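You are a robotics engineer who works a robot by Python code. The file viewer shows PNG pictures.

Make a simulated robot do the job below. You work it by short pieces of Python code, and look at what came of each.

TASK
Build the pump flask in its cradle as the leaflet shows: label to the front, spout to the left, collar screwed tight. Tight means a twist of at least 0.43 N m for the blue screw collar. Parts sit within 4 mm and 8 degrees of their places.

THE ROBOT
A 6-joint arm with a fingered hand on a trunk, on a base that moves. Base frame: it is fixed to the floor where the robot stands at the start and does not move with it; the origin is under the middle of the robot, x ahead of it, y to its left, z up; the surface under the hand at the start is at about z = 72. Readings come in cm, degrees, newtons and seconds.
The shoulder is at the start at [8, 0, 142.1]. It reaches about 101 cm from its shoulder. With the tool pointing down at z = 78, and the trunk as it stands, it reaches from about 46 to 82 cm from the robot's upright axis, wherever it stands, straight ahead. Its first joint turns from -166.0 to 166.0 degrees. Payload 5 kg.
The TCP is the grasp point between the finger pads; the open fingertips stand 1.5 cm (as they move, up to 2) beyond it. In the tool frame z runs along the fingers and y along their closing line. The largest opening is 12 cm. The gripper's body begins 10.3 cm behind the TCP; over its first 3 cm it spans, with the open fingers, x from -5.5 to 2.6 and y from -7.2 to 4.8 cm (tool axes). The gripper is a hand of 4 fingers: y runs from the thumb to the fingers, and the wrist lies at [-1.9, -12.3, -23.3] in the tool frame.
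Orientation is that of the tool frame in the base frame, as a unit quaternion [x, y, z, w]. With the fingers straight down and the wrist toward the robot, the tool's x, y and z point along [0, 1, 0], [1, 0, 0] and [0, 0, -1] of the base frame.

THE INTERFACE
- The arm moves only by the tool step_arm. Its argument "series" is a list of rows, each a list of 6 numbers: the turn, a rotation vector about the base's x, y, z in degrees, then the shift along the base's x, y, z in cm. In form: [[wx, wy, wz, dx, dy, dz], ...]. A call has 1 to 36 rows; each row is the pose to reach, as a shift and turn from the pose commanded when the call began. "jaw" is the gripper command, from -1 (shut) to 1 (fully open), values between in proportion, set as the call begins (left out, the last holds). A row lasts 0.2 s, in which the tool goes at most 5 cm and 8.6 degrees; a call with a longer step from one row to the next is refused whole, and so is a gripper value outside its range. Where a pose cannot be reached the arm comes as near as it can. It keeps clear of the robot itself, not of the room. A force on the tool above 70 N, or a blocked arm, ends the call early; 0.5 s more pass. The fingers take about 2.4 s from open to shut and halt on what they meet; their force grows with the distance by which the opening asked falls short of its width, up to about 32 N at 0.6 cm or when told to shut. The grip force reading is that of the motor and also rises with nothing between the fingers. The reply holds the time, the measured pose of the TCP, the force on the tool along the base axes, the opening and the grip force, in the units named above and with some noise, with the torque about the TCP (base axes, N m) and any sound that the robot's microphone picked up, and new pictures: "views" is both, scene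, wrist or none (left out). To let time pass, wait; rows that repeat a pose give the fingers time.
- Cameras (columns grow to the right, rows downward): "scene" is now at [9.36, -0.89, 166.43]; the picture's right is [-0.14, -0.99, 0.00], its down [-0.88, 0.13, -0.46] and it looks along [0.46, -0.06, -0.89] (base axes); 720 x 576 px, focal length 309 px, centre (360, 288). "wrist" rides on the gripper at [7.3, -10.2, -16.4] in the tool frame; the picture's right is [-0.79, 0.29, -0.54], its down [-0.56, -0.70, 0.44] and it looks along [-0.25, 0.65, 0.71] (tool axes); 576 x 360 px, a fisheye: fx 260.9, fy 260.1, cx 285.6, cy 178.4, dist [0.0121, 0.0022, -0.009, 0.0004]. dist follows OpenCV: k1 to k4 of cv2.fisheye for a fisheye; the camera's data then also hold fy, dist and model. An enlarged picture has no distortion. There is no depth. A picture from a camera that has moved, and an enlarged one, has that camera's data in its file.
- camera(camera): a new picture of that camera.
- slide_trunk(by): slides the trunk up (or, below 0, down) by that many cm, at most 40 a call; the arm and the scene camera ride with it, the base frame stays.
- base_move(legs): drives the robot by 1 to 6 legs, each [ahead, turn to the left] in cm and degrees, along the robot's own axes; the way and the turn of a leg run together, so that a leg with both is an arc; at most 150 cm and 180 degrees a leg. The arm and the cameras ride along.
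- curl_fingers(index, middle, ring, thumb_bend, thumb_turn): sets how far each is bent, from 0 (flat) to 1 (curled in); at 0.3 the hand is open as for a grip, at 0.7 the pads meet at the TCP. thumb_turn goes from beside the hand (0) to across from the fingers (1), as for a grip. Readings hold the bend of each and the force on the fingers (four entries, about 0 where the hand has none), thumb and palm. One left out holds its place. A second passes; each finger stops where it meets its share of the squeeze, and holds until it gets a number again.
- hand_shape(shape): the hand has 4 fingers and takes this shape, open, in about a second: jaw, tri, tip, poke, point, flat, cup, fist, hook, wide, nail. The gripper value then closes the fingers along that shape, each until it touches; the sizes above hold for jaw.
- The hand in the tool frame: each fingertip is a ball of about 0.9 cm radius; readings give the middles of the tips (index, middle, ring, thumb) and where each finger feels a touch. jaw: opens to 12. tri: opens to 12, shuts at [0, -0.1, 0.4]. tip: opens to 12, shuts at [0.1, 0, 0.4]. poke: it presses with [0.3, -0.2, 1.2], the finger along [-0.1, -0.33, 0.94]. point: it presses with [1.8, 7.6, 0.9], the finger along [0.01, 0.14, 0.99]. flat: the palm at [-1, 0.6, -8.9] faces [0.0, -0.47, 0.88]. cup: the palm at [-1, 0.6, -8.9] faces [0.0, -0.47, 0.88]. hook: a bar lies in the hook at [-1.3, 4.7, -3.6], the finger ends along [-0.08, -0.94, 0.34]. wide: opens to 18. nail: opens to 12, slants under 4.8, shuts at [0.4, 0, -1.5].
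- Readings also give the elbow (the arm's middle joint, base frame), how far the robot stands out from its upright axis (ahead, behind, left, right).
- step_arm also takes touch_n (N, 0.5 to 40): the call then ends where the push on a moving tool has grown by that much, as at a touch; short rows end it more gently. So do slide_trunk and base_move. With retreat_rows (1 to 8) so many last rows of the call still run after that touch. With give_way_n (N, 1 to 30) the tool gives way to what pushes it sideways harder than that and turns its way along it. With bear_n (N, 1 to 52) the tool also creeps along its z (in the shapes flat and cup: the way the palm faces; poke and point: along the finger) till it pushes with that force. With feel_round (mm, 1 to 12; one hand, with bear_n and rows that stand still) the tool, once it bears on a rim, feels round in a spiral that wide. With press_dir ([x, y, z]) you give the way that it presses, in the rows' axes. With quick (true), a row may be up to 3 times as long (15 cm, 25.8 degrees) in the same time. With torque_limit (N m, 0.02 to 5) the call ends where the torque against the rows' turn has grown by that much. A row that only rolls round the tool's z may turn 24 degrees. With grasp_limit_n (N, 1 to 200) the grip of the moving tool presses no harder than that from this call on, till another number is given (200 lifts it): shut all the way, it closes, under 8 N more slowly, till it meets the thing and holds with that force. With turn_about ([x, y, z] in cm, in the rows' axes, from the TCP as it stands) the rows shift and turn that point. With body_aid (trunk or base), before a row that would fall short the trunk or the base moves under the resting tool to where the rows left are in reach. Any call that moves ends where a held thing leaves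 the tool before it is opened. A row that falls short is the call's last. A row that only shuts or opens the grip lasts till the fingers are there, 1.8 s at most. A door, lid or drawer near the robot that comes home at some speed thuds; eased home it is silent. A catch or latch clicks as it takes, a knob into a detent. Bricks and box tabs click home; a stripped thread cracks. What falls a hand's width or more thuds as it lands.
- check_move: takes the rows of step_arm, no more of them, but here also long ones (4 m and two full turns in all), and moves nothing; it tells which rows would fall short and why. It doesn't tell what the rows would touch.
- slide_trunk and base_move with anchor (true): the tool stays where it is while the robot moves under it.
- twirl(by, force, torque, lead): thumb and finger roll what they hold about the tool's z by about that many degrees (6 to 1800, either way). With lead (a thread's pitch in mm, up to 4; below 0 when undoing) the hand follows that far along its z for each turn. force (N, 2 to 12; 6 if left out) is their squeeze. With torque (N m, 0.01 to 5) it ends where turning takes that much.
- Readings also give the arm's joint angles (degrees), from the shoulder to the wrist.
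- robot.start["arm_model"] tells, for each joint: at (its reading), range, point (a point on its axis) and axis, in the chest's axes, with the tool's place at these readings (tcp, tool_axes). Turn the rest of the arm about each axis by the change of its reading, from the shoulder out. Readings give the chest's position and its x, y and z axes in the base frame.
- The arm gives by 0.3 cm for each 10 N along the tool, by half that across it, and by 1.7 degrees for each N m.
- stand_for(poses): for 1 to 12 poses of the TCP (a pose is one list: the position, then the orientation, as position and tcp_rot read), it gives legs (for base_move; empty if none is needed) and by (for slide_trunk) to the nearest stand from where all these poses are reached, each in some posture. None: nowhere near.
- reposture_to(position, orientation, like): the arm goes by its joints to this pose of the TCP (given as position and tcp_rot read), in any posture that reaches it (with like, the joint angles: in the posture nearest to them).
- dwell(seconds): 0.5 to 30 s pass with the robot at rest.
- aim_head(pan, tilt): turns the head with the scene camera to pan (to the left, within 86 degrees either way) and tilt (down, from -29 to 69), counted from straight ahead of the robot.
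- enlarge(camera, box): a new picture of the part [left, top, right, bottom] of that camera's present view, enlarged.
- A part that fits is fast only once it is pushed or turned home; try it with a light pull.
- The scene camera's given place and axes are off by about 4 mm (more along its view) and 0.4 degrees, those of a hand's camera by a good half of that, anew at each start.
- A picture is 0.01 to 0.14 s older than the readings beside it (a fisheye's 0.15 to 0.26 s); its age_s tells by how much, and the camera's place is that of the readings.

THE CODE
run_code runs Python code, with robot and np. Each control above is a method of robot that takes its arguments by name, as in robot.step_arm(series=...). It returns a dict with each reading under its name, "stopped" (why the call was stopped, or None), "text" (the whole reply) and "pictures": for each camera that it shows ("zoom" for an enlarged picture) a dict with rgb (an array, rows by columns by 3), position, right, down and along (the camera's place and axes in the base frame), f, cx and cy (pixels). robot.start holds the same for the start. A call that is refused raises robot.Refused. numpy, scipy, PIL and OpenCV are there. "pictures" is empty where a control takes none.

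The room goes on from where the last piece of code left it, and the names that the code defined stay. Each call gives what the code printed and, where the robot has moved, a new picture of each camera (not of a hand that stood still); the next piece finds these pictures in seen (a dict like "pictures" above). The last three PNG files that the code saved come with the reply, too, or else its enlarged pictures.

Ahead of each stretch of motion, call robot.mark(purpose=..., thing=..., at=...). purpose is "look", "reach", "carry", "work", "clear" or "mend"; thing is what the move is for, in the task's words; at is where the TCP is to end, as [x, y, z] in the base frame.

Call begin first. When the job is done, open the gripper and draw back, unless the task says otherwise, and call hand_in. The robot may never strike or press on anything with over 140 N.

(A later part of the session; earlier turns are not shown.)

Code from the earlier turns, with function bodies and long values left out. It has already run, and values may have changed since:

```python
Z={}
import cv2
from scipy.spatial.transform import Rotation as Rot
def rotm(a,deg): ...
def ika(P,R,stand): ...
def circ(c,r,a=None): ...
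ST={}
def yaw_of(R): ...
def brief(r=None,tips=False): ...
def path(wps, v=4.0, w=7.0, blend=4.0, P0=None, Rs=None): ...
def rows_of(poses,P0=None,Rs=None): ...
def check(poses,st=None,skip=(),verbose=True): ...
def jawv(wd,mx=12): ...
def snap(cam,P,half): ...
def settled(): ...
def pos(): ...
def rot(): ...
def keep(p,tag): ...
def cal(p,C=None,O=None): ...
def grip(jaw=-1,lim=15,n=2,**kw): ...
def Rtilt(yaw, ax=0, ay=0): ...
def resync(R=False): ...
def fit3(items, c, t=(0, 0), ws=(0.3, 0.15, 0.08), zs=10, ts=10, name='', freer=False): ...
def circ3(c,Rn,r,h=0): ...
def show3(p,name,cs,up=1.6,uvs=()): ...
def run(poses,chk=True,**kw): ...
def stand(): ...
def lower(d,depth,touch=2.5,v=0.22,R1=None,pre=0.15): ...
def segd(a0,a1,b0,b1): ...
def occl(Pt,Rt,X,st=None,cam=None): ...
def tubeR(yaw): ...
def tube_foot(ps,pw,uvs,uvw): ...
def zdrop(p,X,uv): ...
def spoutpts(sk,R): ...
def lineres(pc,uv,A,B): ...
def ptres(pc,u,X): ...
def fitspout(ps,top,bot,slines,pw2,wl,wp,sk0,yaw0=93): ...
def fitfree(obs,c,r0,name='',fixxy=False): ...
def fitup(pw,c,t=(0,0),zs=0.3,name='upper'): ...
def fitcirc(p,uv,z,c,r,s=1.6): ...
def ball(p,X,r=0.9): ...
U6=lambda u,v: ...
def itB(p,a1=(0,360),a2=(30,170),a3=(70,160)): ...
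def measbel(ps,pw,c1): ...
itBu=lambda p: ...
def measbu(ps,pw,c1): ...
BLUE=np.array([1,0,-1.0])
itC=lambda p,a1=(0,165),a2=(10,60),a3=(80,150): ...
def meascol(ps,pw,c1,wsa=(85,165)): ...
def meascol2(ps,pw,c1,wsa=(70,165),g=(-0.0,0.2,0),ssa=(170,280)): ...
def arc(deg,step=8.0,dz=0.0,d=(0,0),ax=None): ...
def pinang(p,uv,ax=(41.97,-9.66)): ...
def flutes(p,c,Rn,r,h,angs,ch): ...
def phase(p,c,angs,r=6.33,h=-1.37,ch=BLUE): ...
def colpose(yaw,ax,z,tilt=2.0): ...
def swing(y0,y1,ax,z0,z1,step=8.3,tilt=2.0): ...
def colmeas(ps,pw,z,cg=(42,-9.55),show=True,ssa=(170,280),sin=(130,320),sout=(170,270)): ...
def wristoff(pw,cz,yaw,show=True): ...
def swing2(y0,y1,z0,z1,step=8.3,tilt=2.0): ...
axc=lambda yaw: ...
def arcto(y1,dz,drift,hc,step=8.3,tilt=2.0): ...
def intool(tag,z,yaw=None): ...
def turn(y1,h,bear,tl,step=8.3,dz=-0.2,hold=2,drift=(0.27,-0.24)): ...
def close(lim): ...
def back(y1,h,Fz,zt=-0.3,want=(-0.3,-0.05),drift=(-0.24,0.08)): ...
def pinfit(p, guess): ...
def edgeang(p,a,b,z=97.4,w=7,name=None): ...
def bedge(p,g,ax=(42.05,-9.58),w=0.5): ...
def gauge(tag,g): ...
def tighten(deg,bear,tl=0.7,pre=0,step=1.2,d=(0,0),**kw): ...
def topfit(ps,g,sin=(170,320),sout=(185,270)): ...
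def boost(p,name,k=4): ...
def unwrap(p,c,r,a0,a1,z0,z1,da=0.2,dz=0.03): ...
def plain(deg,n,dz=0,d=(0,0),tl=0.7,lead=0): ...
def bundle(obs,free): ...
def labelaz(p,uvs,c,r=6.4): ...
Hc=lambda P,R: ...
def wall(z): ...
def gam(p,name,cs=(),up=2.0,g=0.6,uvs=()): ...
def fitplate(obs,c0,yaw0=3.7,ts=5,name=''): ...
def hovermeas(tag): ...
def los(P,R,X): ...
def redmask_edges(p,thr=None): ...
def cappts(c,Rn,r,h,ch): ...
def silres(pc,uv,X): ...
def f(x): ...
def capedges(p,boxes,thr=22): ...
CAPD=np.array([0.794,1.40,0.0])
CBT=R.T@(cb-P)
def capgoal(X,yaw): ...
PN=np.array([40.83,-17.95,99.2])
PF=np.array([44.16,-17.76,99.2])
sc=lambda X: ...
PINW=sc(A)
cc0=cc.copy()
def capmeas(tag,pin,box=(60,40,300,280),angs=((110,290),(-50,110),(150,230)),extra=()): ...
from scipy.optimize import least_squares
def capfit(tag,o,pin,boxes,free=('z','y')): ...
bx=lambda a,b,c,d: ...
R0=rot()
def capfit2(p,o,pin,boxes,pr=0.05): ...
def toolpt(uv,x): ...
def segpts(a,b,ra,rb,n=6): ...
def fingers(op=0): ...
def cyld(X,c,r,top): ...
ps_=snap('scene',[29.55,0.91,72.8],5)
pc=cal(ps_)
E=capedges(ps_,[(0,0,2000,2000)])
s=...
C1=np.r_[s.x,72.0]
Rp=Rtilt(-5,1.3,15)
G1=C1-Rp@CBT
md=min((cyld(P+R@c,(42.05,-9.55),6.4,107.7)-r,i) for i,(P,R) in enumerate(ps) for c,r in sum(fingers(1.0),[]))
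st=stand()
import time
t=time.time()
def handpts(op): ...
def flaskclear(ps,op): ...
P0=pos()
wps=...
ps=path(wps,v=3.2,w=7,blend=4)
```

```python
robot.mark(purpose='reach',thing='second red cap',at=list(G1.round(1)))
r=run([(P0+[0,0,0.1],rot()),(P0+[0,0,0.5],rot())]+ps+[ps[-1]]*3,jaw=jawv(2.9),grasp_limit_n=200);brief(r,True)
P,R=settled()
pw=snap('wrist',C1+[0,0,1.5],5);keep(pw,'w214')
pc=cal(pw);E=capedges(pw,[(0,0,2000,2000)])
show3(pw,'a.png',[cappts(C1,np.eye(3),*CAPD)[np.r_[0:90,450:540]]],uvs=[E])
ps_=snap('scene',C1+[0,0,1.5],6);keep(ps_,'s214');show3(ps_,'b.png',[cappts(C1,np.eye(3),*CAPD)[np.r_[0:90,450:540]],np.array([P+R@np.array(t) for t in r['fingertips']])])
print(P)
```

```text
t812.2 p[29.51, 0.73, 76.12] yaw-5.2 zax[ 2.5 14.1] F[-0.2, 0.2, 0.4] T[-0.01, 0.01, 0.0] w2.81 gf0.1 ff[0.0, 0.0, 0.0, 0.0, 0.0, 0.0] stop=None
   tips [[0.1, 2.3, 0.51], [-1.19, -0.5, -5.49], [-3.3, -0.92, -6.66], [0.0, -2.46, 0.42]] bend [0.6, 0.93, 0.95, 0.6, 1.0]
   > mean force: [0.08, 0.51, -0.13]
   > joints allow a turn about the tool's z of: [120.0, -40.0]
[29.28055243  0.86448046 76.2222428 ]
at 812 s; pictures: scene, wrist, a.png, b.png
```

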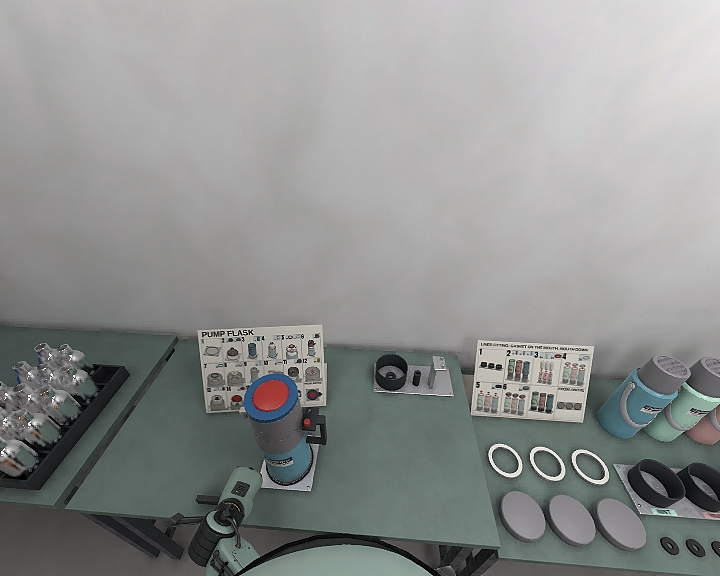

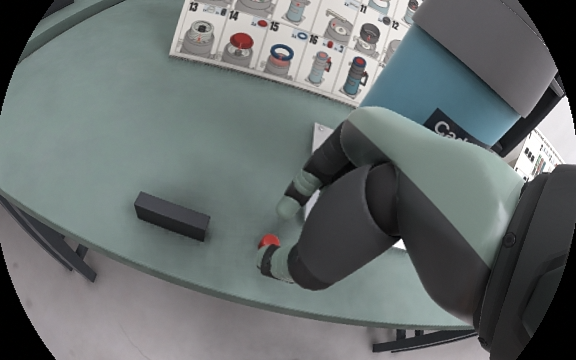

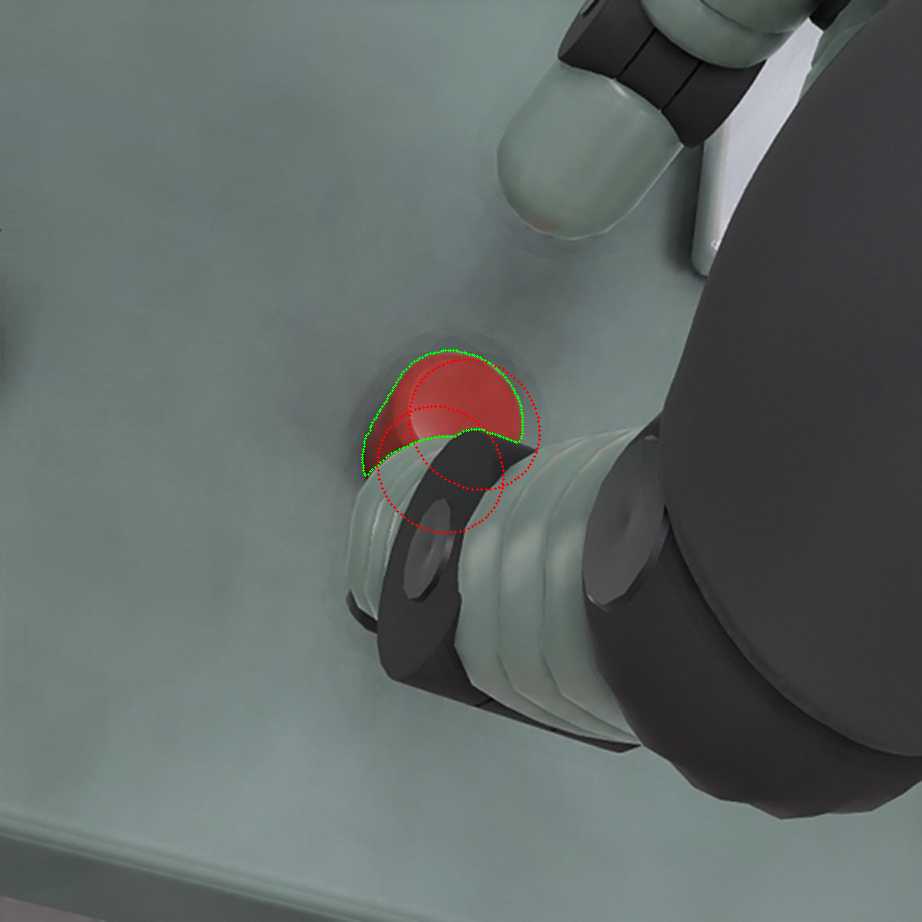

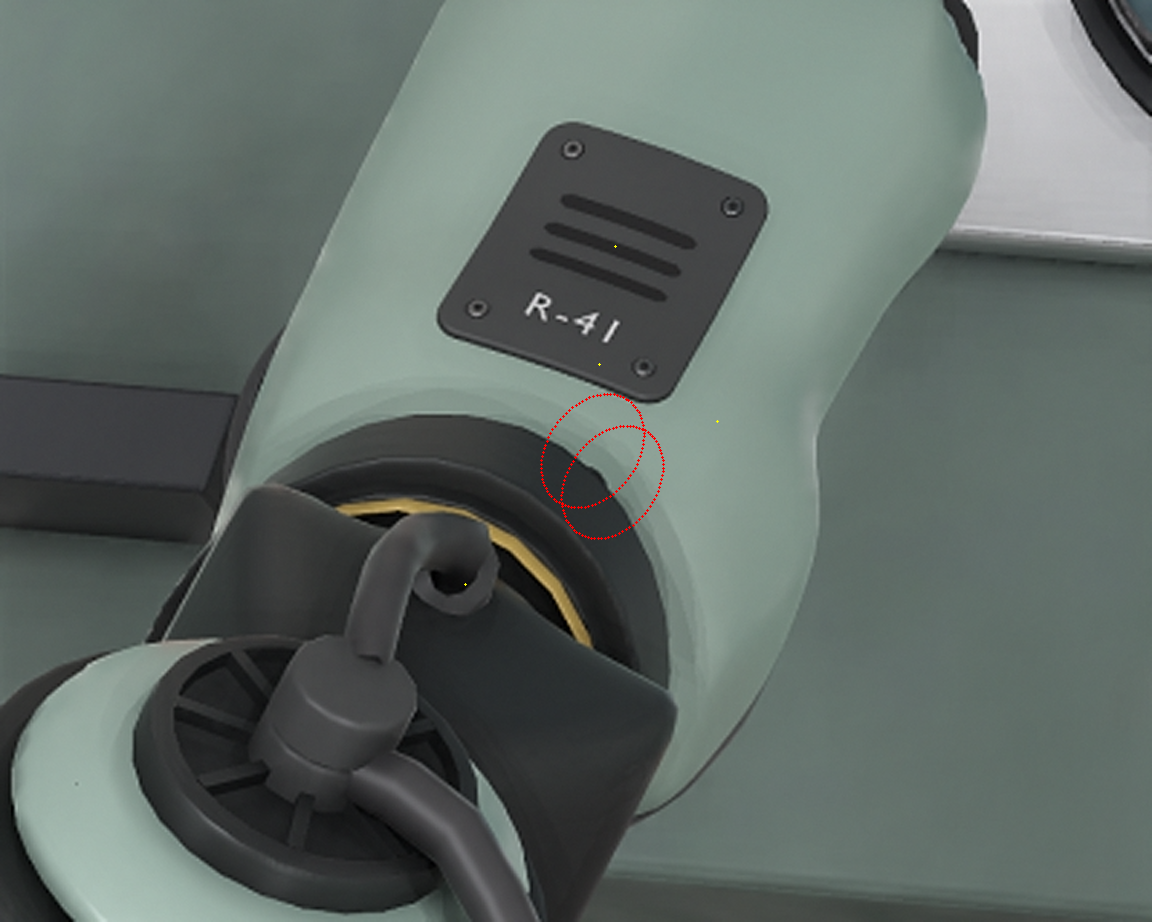

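```python
E=capedges(pw,[(340,330,540,425),(340,425,385,465)])
s=least_squares(lambda x:silres(pc,E,cappts(np.array([x[0],x[1],72.0]),np.eye(3),*CAPD)),[29.5,0.9],loss='soft_l1',f_scale=0.02)
C1w=np.r_[s.x,72.0];print(C1w,s.fun.std())
print('move',(C1w-R@CBT-P).round(2))
p1=snap('scene',[42.3,-17.5,98.5],5);keep(p1,'s214p')
gam(p1,'a.png',[np.vstack([circ(PN,0.25),circ(PF,0.25)]),cappts(np.array([PN[0],PN[1],98.2]),np.eye(3),*CAPD)[np.r_[0:90,450:540]]],up=1.6,g=0.8)
p2=snap('scene',[42.05,-10.5,90],19);keep(p2,'s214f');show3(p2,'b.png',[circ(np.array([42.04,-9.51,107.7]),6.33)])
```

```text
[29.5019285   1.09460249 72.        ] 0.0357492069534235
move [ 0.23  0.18 -2.64]
at 812 s; pictures: a.png, b.png
```

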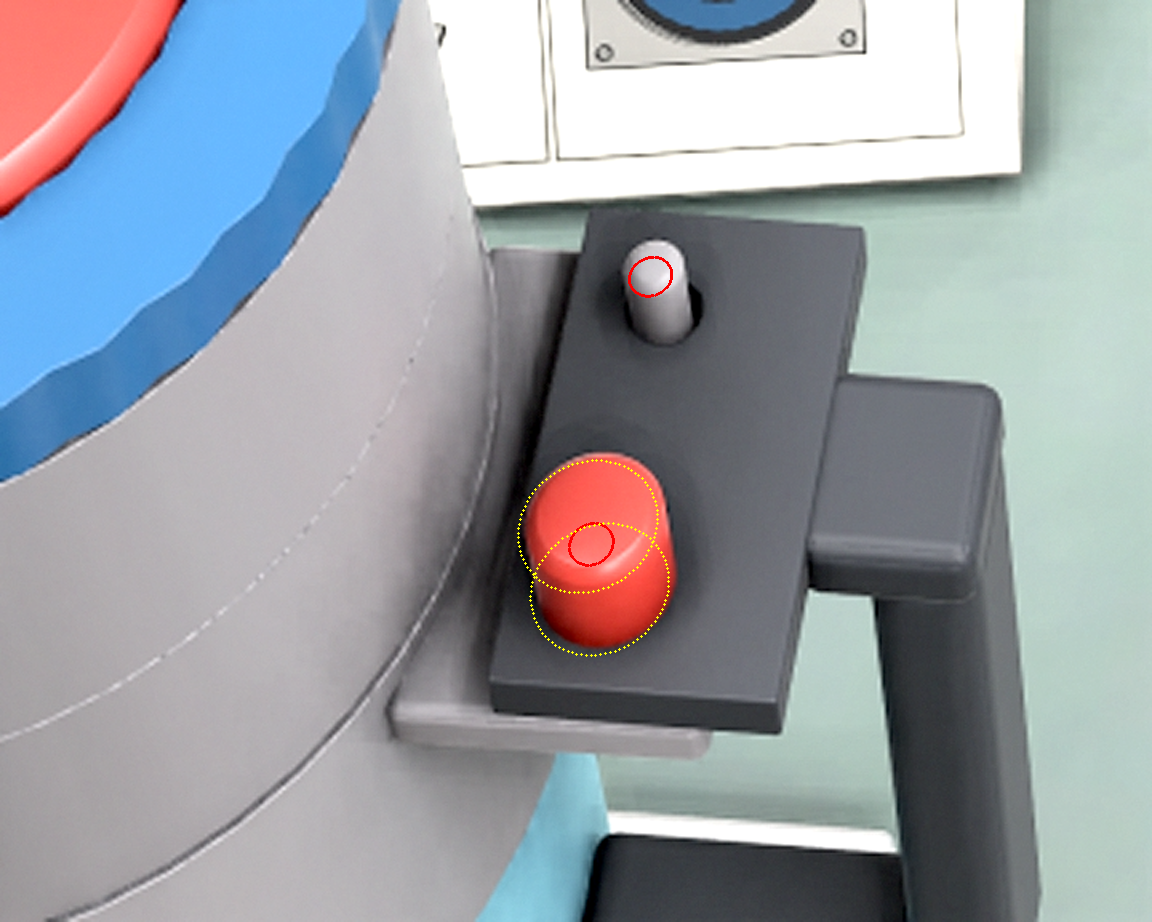

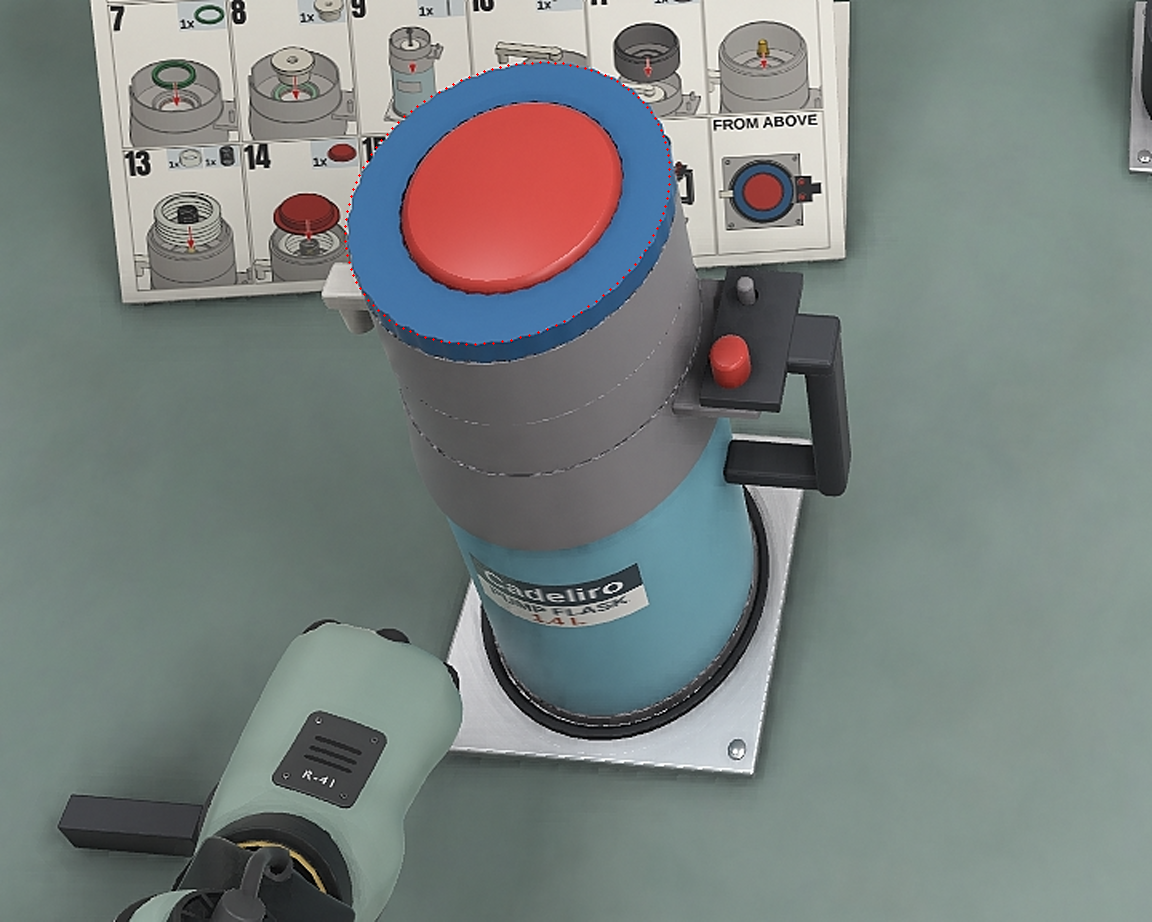

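```python
resync()
r=lower([0.22,0.11,0],2.75,touch=2.0,v=0.3,pre=0.5)
P,R=settled()
pw=snap('wrist',C1+[0,0,1.5],5);keep(pw,'w215')
pc=cal(pw);E=capedges(pw,[(0,0,2000,2000)])
show3(pw,'a.png',[cappts(P+R@CBT,np.eye(3),*CAPD)[np.r_[0:90,450:540]]],uvs=[E]);print(P)
```

```text
t815.3 p[29.79, 0.9, 73.69] yaw-5.2 zax[ 2.5 14.1] F[-0.4, 0.0, 0.0] T[-0.03, 0.0, -0.01] w2.82 gf0.2 ff[0.1, 0.0, 0.1, 0.1, 0.2, 0.0] stop=stopped in row 13: the force on the tool changed by as much as was asked; the commanded pose now lies on the row's line, as far along as the tool got
   tips [[0.1, 2.3, 0.51], [-1.19, -0.5, -5.49], [-3.3, -0.92, -6.66], [0.0, -2.46, 0.42]] bend [0.6, 0.93, 0.95, 0.6, 1.0]
   > joints allow a turn about the tool's z of: [120.0, -30.0]
   > stopped in row 13: the force on the tool changed by as much as was asked; the commanded pose now lies on the row's line, as far along as the tool got
   went [ 0.37 -0.1  -2.56]
[29.64586847  0.76356244 73.66437773]
at 815 s; pictures: scene, wrist, a.png
```

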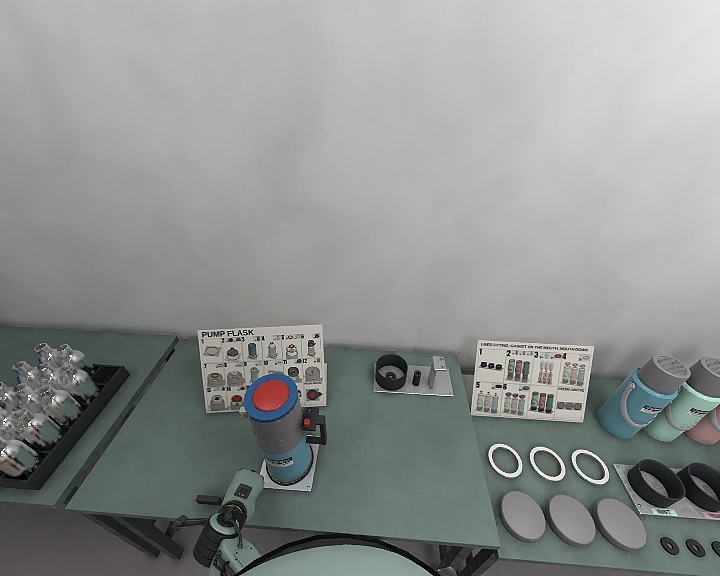

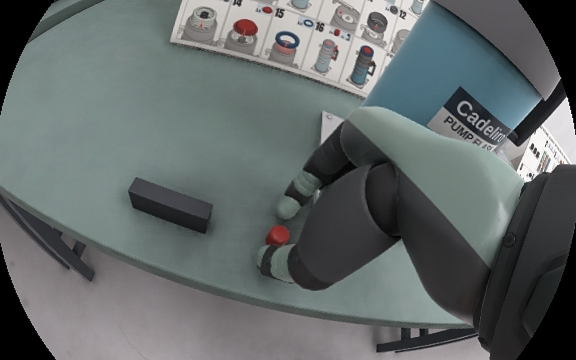

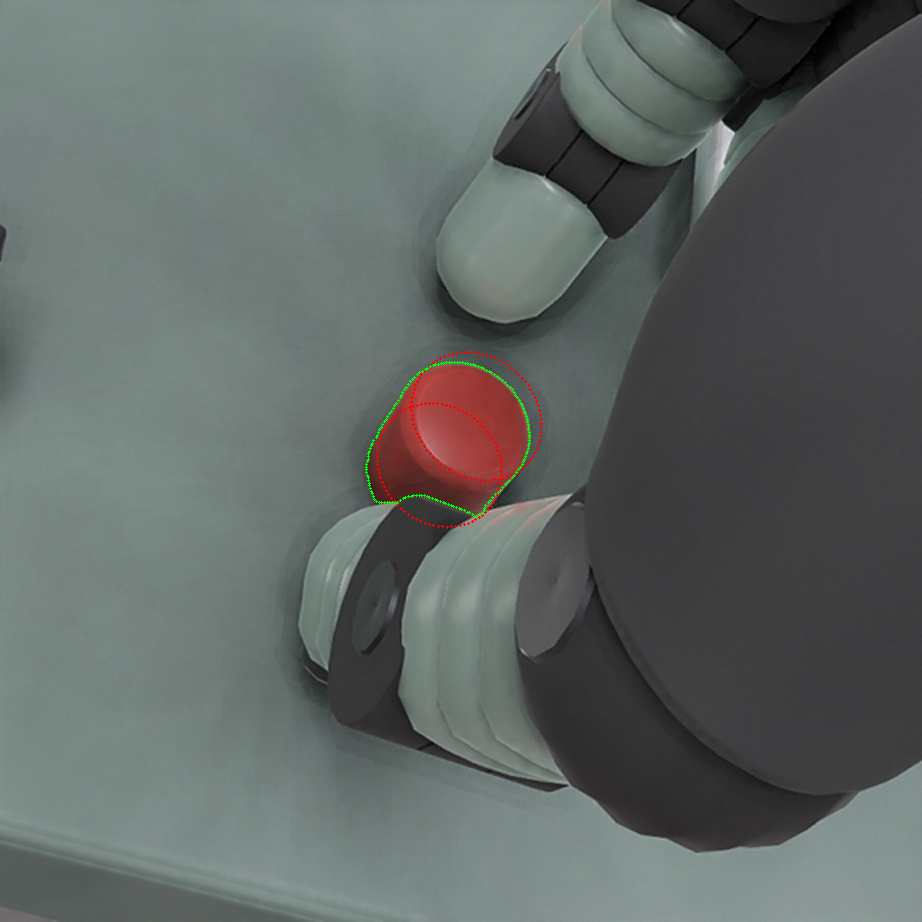

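```python
E=capedges(pw,[(340,330,560,492)])
s=least_squares(lambda x:silres(pc,E,cappts(np.array([x[0],x[1],72.0]),np.eye(3),*CAPD)),[29.5,0.9],loss='soft_l1',f_scale=0.02)
print('cap base in tool',(R.T@(np.r_[s.x,72.0]-P)).round(2),s.fun.std())
r=grip(-1,5,n=3)
P,R=settled()
pw=snap('wrist',C1+[0,0,1.5],5);keep(pw,'w216')
pc=cal(pw);E=capedges(pw,[(0,0,2000,2000)])
show3(pw,'a.png',[cappts(P+R@CBT,np.eye(3),*CAPD)[np.r_[0:90,450:540]]],uvs=[E]);print(P)
```

```text
cap base in tool [-0.29 -0.19  1.64] 0.008400902410133276
t817.2 p[29.79, 0.91, 73.69] yaw-5.2 zax[ 2.5 14.1] F[0.0, -0.1, 0.5] T[0.02, -0.05, 0.01] w0.98 gf5.2 ff[5.1, 0.0, 0.0, 0.0, 4.9, 0.0] stop=None
   tips [[0.19, 1.32, 0.42], [-1.1, -0.27, -6.71], [-3.29, -0.72, -7.36], [0.01, -1.68, 0.26]] bend [0.66, 0.99, 1.0, 0.66, 1.0]
   > mean force: [0.1, 0.07, 0.31]
   > touch: [[0.02, 0.59, 0.47], -, -, [-0.15, -0.98, 0.46]]
   > joints allow a turn about the tool's z of: [120.0, -30.0]
[29.64544643  0.77575235 73.66934985]
at 817 s; pictures: scene, wrist, a.png
```

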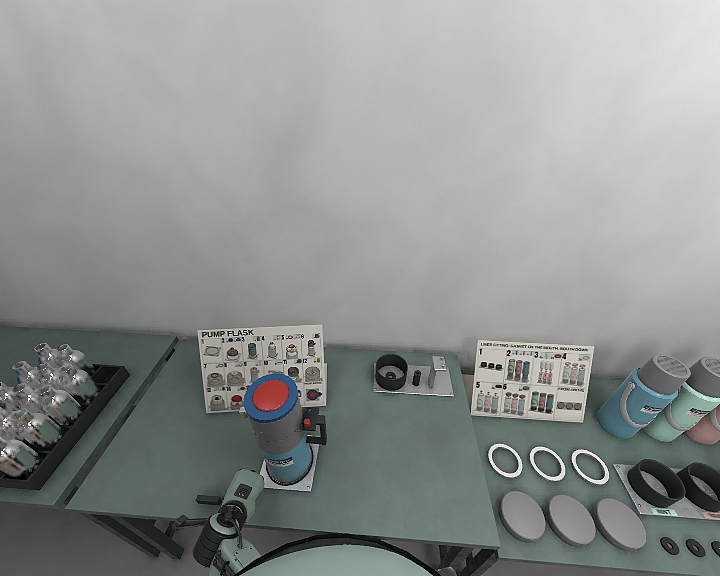

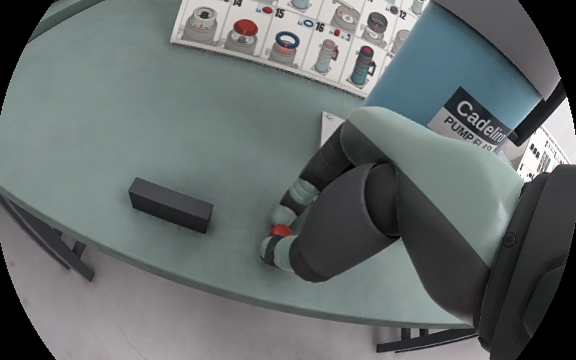

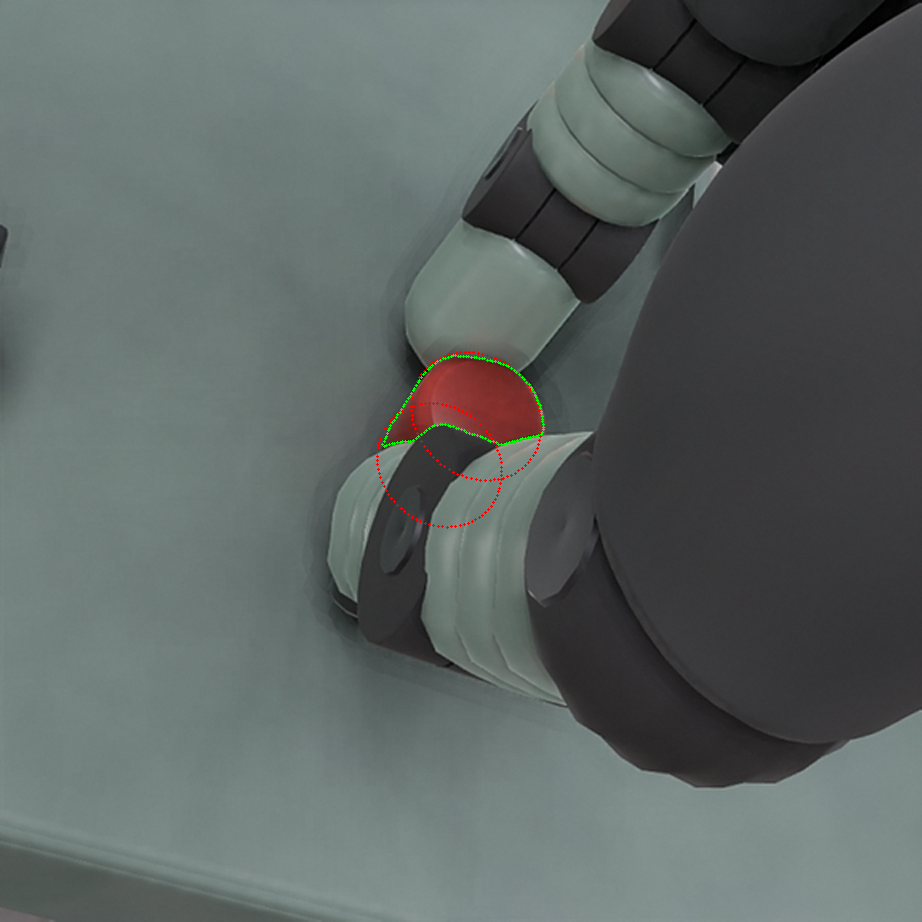

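```python
pw=Z['w216'];pc=cal(pw)
E=capedges(pw,[(380,330,560,420),(380,420,405,440),(530,420,560,432)])
def X(x): return cappts(P+R@CBT+np.array([x[0],x[1],x[2]]),Rot.from_rotvec([x[3],x[4],0]).as_matrix(),*CAPD)
s=least_squares(lambda x:np.r_[silres(pc,E,X(x))/0.05,(x[2]+0.05)/0.04,x[3]/0.03,x[4]/0.03],[0,0,0,0,0],loss='soft_l1')
print(s.x[:3].round(3),np.degrees(s.x[3:]).round(1),silres(pc,E,X(s.x)).std())
CBT_old=CBT.copy();CBT1=CBT+R.T@s.x[:3];print(CBT1)
Rq1=R.copy()
YAW=36
Rg=rotm([0,0,1],YAW-yaw_of(R))@R
PFn=np.array([44.24,-17.82,99.2]);Gf=PFn-Rg@CBT1
ex=np.array([-np.sin(np.radians(YAW)),np.cos(np.radians(YAW)),0])
H=Gf-2.4*ex+[0,0,1.2]
resync(R=True);P0=pos()
Ry=lambda y: rotm([0,0,1],y-yaw_of(Rq1))@Rq1
wps=[(P0+[-0.2,0,7],Ry(-5)),(np.array([28.5,-1.5,97]),Ry(-8)),(np.array([28.7,-11,105]),Ry(-3)),(np.array([33.5,-20.5,105]),Ry(16)),(np.array([42,-22,103.3]),Ry(33)),(H,Rg)]
ps=path(wps,v=3.2,w=7,blend=4)
check(ps,skip=('bracket',))
print(flaskclear(ps,0),robot.check_move(series=rows_of(ps))['text'][:200]);print(Gf,H)
```

```text
[ 0.    -0.049 -0.045] [-0.8  0.3] 0.01269890515258796
[-0.40527871 -0.04085458  1.57902802]
n 21 joint margin (np.float64(1.9), 13, [-13.0, -11.0, 0.0, 145.0, -3.0, -93.0, 26.0]) arm clear (np.float64(4.3), 0, 'palm', 'stack') open-finger clear (np.float64(-1.9), 12, 'stack')
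[2.4 2.5 2.6 2.6 2.6 2.6 2.6 2.5 2.1 1.8 1.6 1.8 1.7 1.9 2.6 3.  3.  3.2
 3.2 2.9 2.9] every row is in reach
fingertips at the last pose, as now bent (base frame): [[46.8, -18.6, 101.6], [47.2, -22.1, 108.2], [48.2, -24.2, 108.3], [44.5, -20.5, 101.6]]
[ 44.24581267 -17.81934365 100.83071003] [ 45.65649728 -19.76098443 102.03071003]
at 817 s; pictures: scene, wrist
```

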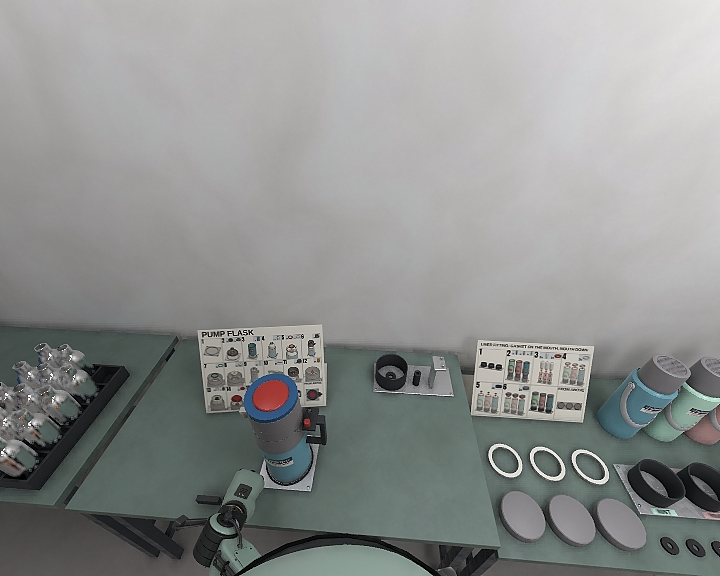

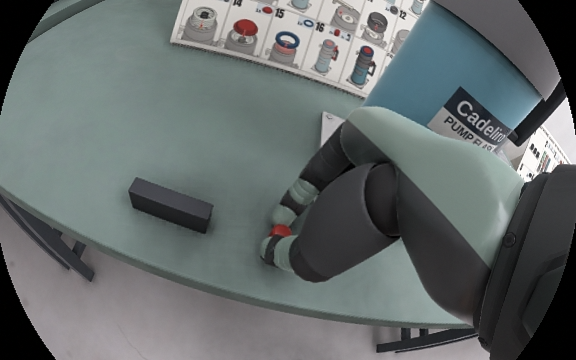

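```python
robot.mark(purpose='carry',thing='second red cap',at=list((Gf+[0,0,-0.6]).round(1)))
r=run(ps+[ps[-1]]*3);brief(r,True)
CBT=CBT1.copy();Rq=Rq1.copy();CAT=Rq.T@np.array([0,0,1.])
P,R=settled()
pw=snap('wrist',P+R@CBT+1.5*ex+[0,0,-1],5.5);keep(pw,'w217')
gam(pw,'b.png',[np.vstack([circ(q,0.25) for q in (PFn,)]),cappts(P+R@CBT,R@Rq.T,*CAPD)[np.r_[0:90,450:540]]],g=0.8)
```

```text
t822.5 p[45.84, -19.47, 101.94] yaw36.1 zax[-7.5 12.2] F[0.7, -0.8, 0.0] T[0.02, 0.0, 0.01] w0.97 gf4.5 ff[5.2, 0.0, 0.1, 0.0, 5.2, 0.0] stop=None
   tips [[0.19, 1.32, 0.42], [-1.1, -0.27, -6.71], [-3.27, -0.6, -7.65], [0.15, -1.62, 0.27]] bend [0.66, 1.0, 1.0, 0.66, 1.0]
   > mean force: [-0.19, -0.09, -0.13]
   > touch: [[0.09, 0.61, 0.57], -, -, [-0.01, -0.91, 0.42]]
   > joints allow a turn about the tool's z of: [70.0, -60.0]
at 822 s; pictures: scene, wrist, b.png
```

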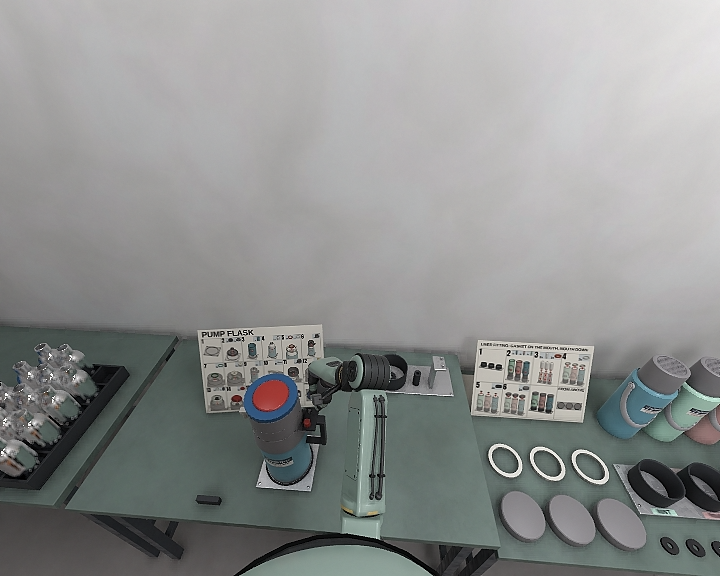

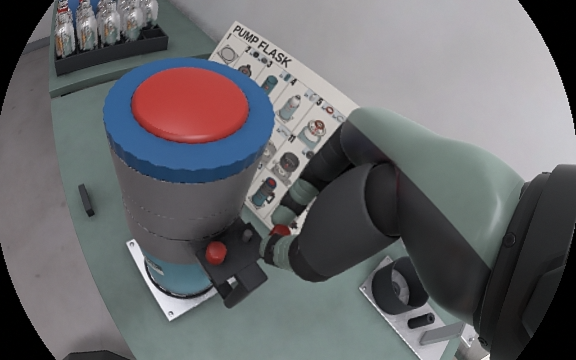

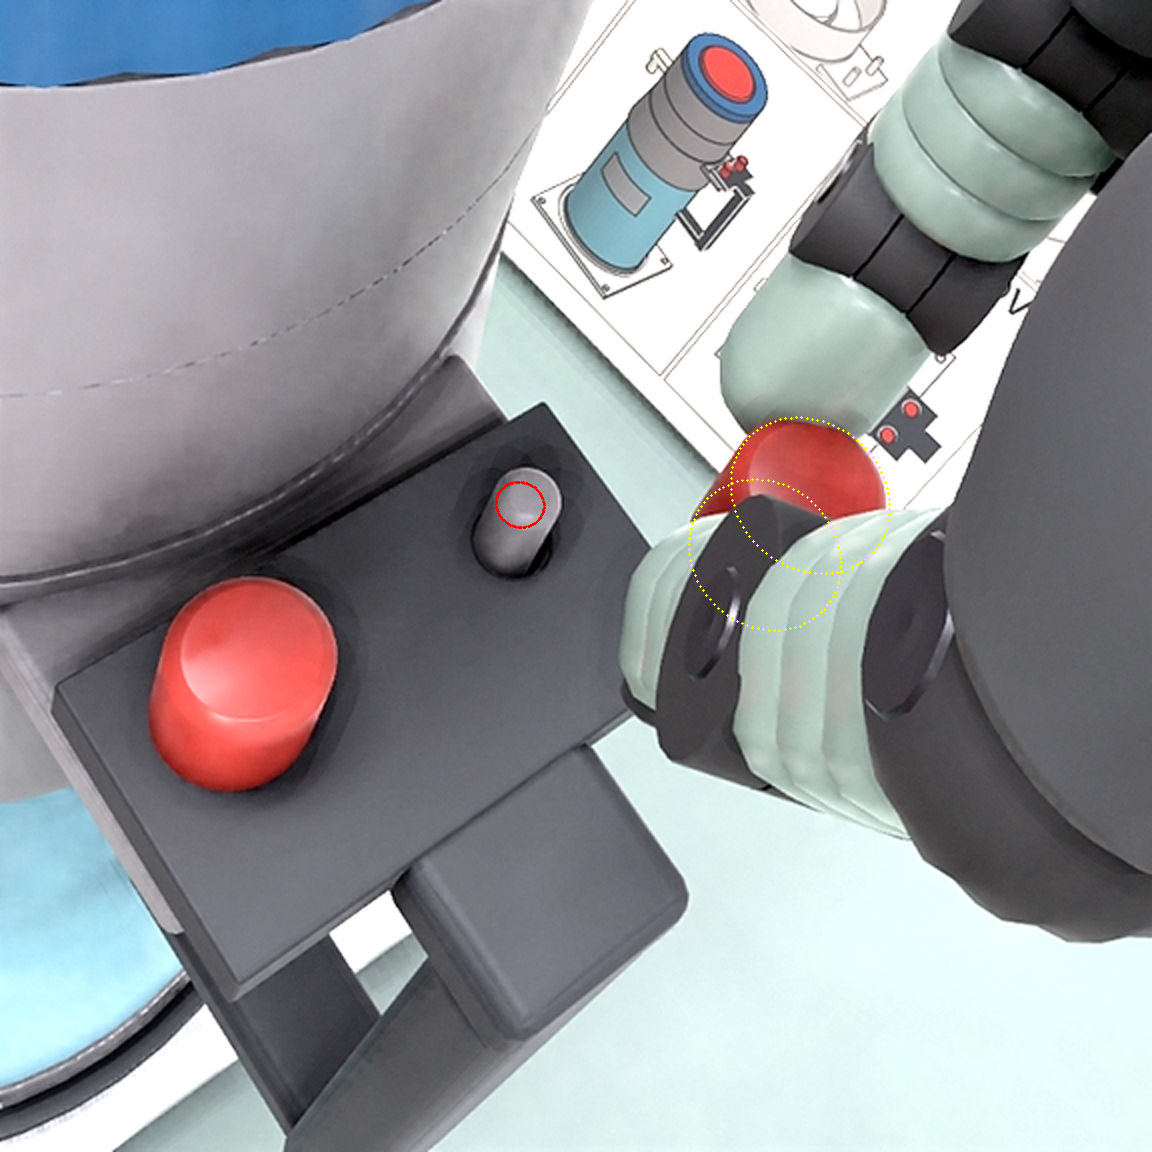

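```python
P,R=settled();print(P,yaw_of(R),pos())
wf=robot.enlarge(camera='wrist',box=[70,30,310,270])['pictures']['zoom'];wf['cam']='wrist';keep(wf,'w217c')
cc,Rn,E=fit3([(wf,4.37,0,(150,330),-BLUE),(wf,6.33,0,(-10,150),BLUE),(wf,6.33,-1.37,(190,280),BLUE)],cc0+[0,0,0.2],ws=(0.5,0.25,0.12),ts=0.05,name='collar')
show3(wf,'a.png',[circ3(cc,Rn,4.37,0),circ3(cc,Rn,6.33,0)],uvs=E)
o=cc-cc0;print('o',o,'pins by lock',PINW+o)
pw=Z['w217'];pc=cal(pw)
# seated cap
im=pw['rgb'].astype(float);m=cv2.resize(im[...,0]-im[...,1],None,fx=3,fy=3,interpolation=cv2.INTER_CUBIC)
cs=redmask_edges(pw,22)
En=[c for c in cs if 60<c[:,0].mean()<180 and 280<c[:,1].mean()<400][0][::5]
zp=PINW[0][2]+o[2]
s=least_squares(lambda x:silres(pc,En,cappts(np.array([x[0],x[1],zp-1.0]),np.eye(3),*CAPD)),[40.9,-17.9],loss='soft_l1',f_scale=0.02)
print('near cap',s.x,s.fun.std())
pz=snap('wrist',PINW[0]+o+[0,0,-0.3],1.6);keep(pz,'w217z')
gam(pz,'b.png',[circ(PINW[0]+o,0.25),np.vstack([circ(PINW[0]+o+[0,0,-0.15],0.37),circ(PINW[0]+o+[0,0,-1.0],0.37)])],g=0.8)
p1=snap('scene',[44.3,-18.5,99.5],5);keep(p1,'s217')
gam(p1,'c.png',[circ(PFn,0.25),cappts(P+R@CBT,R@Rq.T,*CAPD)[np.r_[0:90,450:540]]],up=1.6,g=0.8)
```

```text
[ 45.67448068 -19.74883698 102.03712239] 36.143802851511445 [ 45.65649728 -19.76098443 102.03071003]
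collar c [ 42.108  -9.552 107.53 ] tilt(rx,ry) [0.01 0.02] dr -0.0 n 199 [90, 80, 45] rms 0.021
o [ 0.03170926 -0.14594515  0.02717845] pins by lock [[ 44.28275106 -17.71222368  98.99786677]
 [ 40.92501559 -17.9324941   98.99786677]]
near cap [ 41.08200578 -18.01167136] 0.0050674208902227085
at 822 s; pictures: a.png, b.png, c.png
```

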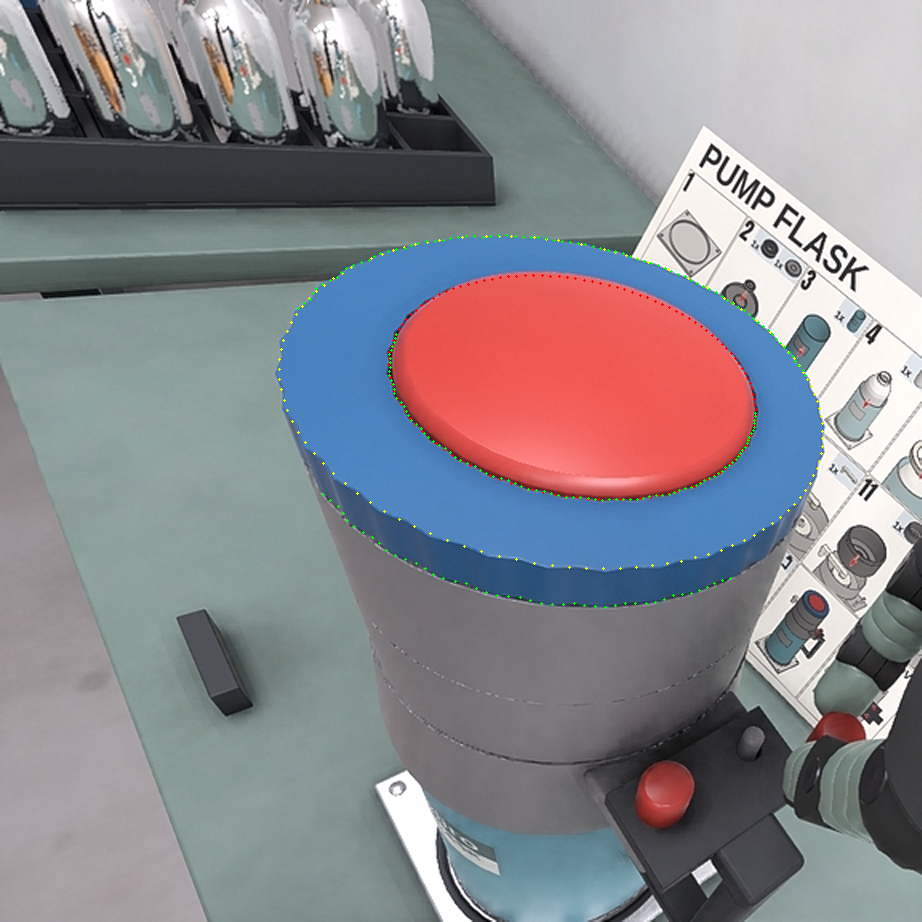

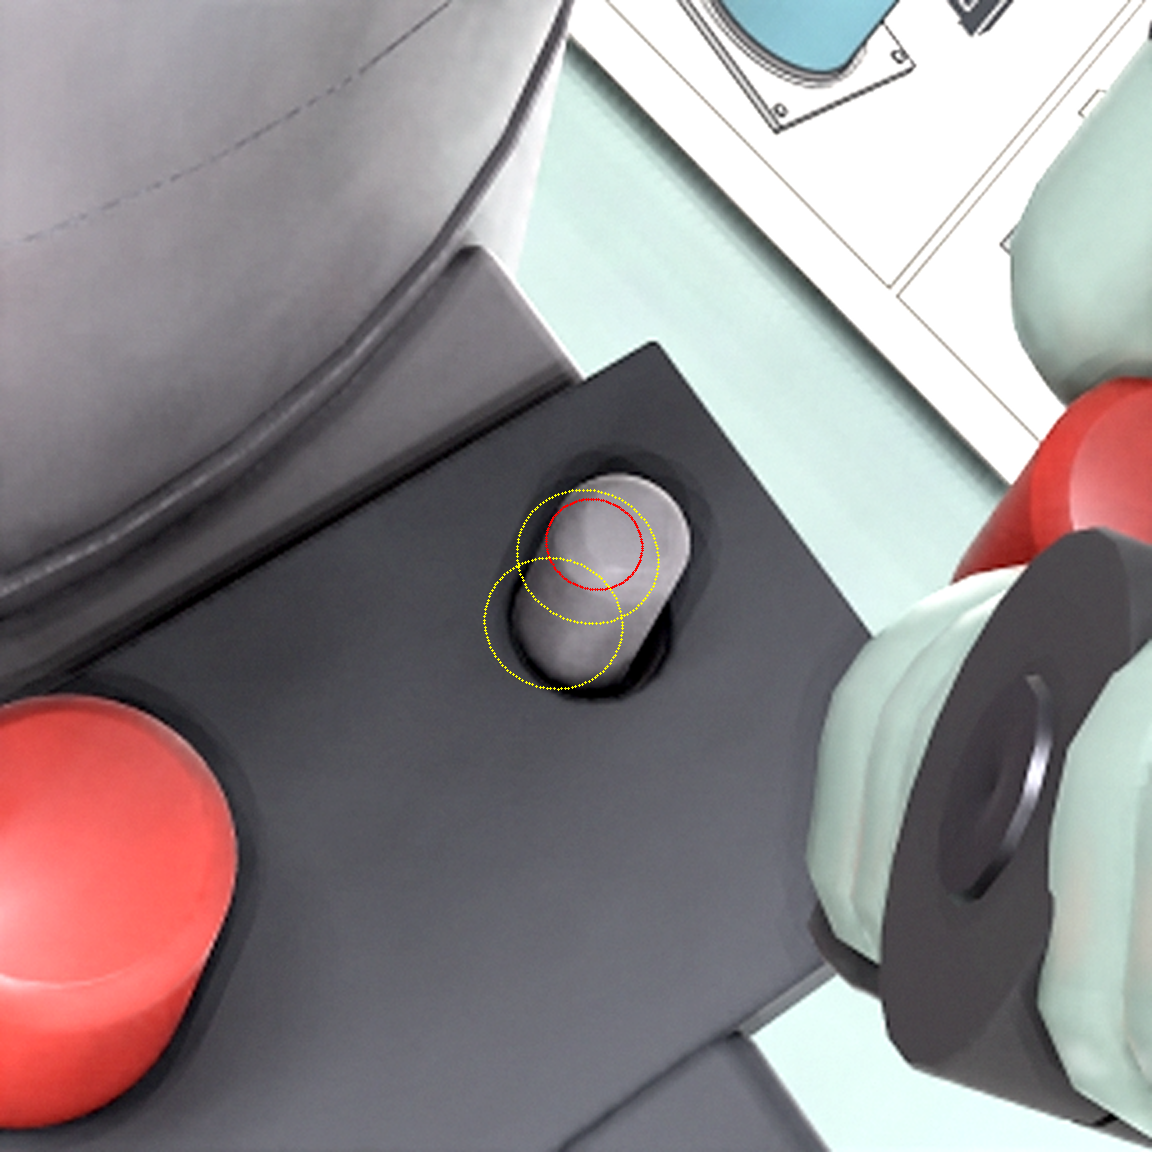

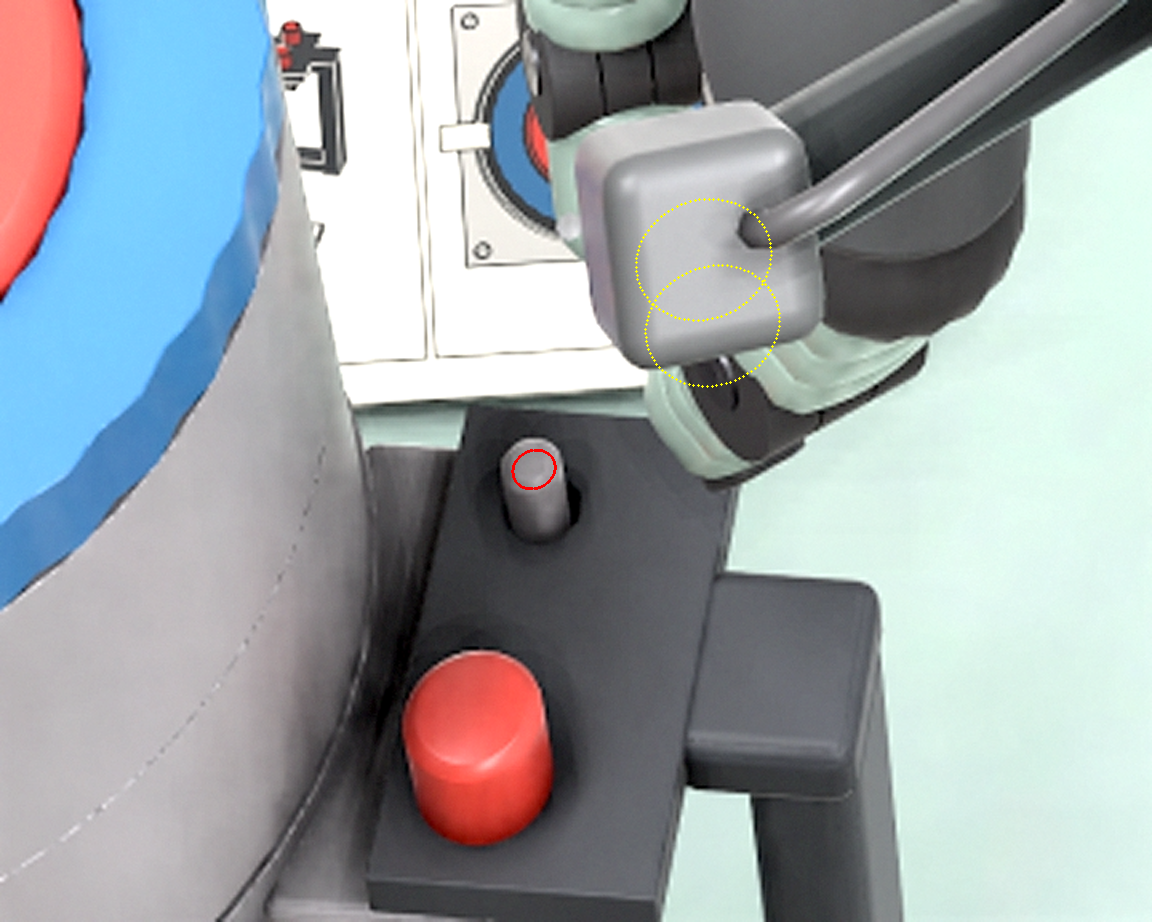

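```python
pz=Z['w217z'];pcz=cal(pz)
uv=np.array([[620,473],[691,543],[670,491],[569,493],[668,598],[640,645],[548,520],[525,575]],float)/2
def Xp(x): return np.vstack([circ(np.array([x[0],x[1],zp-0.13]),x[2]),circ(np.array([x[0],x[1],zp-1.0]),x[2])])
s=least_squares(lambda x:silres(pcz,uv,Xp(x)),[44.4,-17.8,0.37]);print(s.x,s.fun.round(3))
pinF=np.array([s.x[0],s.x[1],zp]);nearC=np.array([41.082,-18.012,zp-1.0])
print('pin',pinF,'spacing',np.linalg.norm((pinF-nearC)[:2]))
PINW=np.array([pinF-o,nearC+[0,0,1.0]-o]);REL=pinF-nearC
gam(pz,'b.png',[Xp(s.x)],g=0.8,uvs=[uv])
d=pinF+[0,0,0.35]-(P+R@CBT);print('move',d)
resync();P0=pos();R1=rot()
ps=path([(P0+[d[0],d[1],d[2]+0.45],R1),(P0+d,R1)],v=0.7,w=3,blend=0.5)
print(flaskclear(ps,0))
r=run(ps+[ps[-1]]*3,chk=False);brief(r,True)
def meas2(tag):
    P,R=settled()
    wf=robot.enlarge(camera='wrist',box=[70,30,310,270])['pictures']['zoom'];wf['cam']='wrist';keep(wf,'w'+tag+'c')
    cc,Rn,E=fit3([(wf,4.37,0,(150,330),-BLUE),(wf,6.33,0,(-10,150),BLUE),(wf,6.33,-1.37,(190,280),BLUE)],cc0,ws=(0.5,0.25,0.12),ts=0.05,name='collar')
    o=cc-cc0;cb=P+R@CBT
    pb=snap('wrist',PINW[0]+o+[-1.2,-0.2,0],4.6);keep(pb,'w'+tag)
    gam(pb,'b.png',[np.vstack([circ(PINW[0]+o,0.25),cappts(PINW[1]+o-[0,0,1.0],np.eye(3),*CAPD)[np.r_[0:90,450:540]]]),cappts(cb,R@Rq.T,*CAPD)[np.r_[0:90,450:540]]],g=0.8)
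    print('pin - cap base',(PINW[0]+o-cb).round(2),'axis',np.degrees((R@CAT)[:2]).round(1));return P,R,pb,PINW[0]+o-cb,o
P,R,pb,e,o=meas2('218')
```

```text
[ 44.48793583 -17.70372778   0.36658799] [-0.009  0.001  0.009 -0.009  0.    -0.005  0.016 -0.004]
pin [ 44.48793583 -17.70372778  98.99786677] spacing 3.4198582798736727
move [-1.17655581  2.04407101 -1.05856602]
[2.6 2.2 1.6 1.1 0.6 0.5 0.5]
t824.5 p[44.74, -17.62, 101.03] yaw36.1 zax[-7.5 12.3] F[-0.8, 0.1, -1.0] T[0.02, -0.01, 0.01] w0.97 gf4.2 ff[5.2, 0.1, 0.1, 0.0, 5.2, 0.0] stop=None
   tips [[0.19, 1.32, 0.42], [-1.1, -0.27, -6.71], [-3.27, -0.6, -7.65], [0.15, -1.62, 0.27]] bend [0.66, 1.0, 1.0, 0.66, 1.0]
   > mean force: [-0.37, -0.32, 0.24]
   > touch: [[0.14, 0.56, 0.46], -, -, [0.02, -0.9, 0.45]]
   > joints allow a turn about the tool's z of: [80.0, -60.0]
collar c [ 42.214  -9.486 107.555] tilt(rx,ry) [0.01 0.01] dr -0.0 n 199 [90, 80, 45] rms 0.02
pin - cap base [-0.14  0.16 -0.28] axis [ 0.1 -0.1]
at 825 s; pictures: scene, wrist, b.png
```

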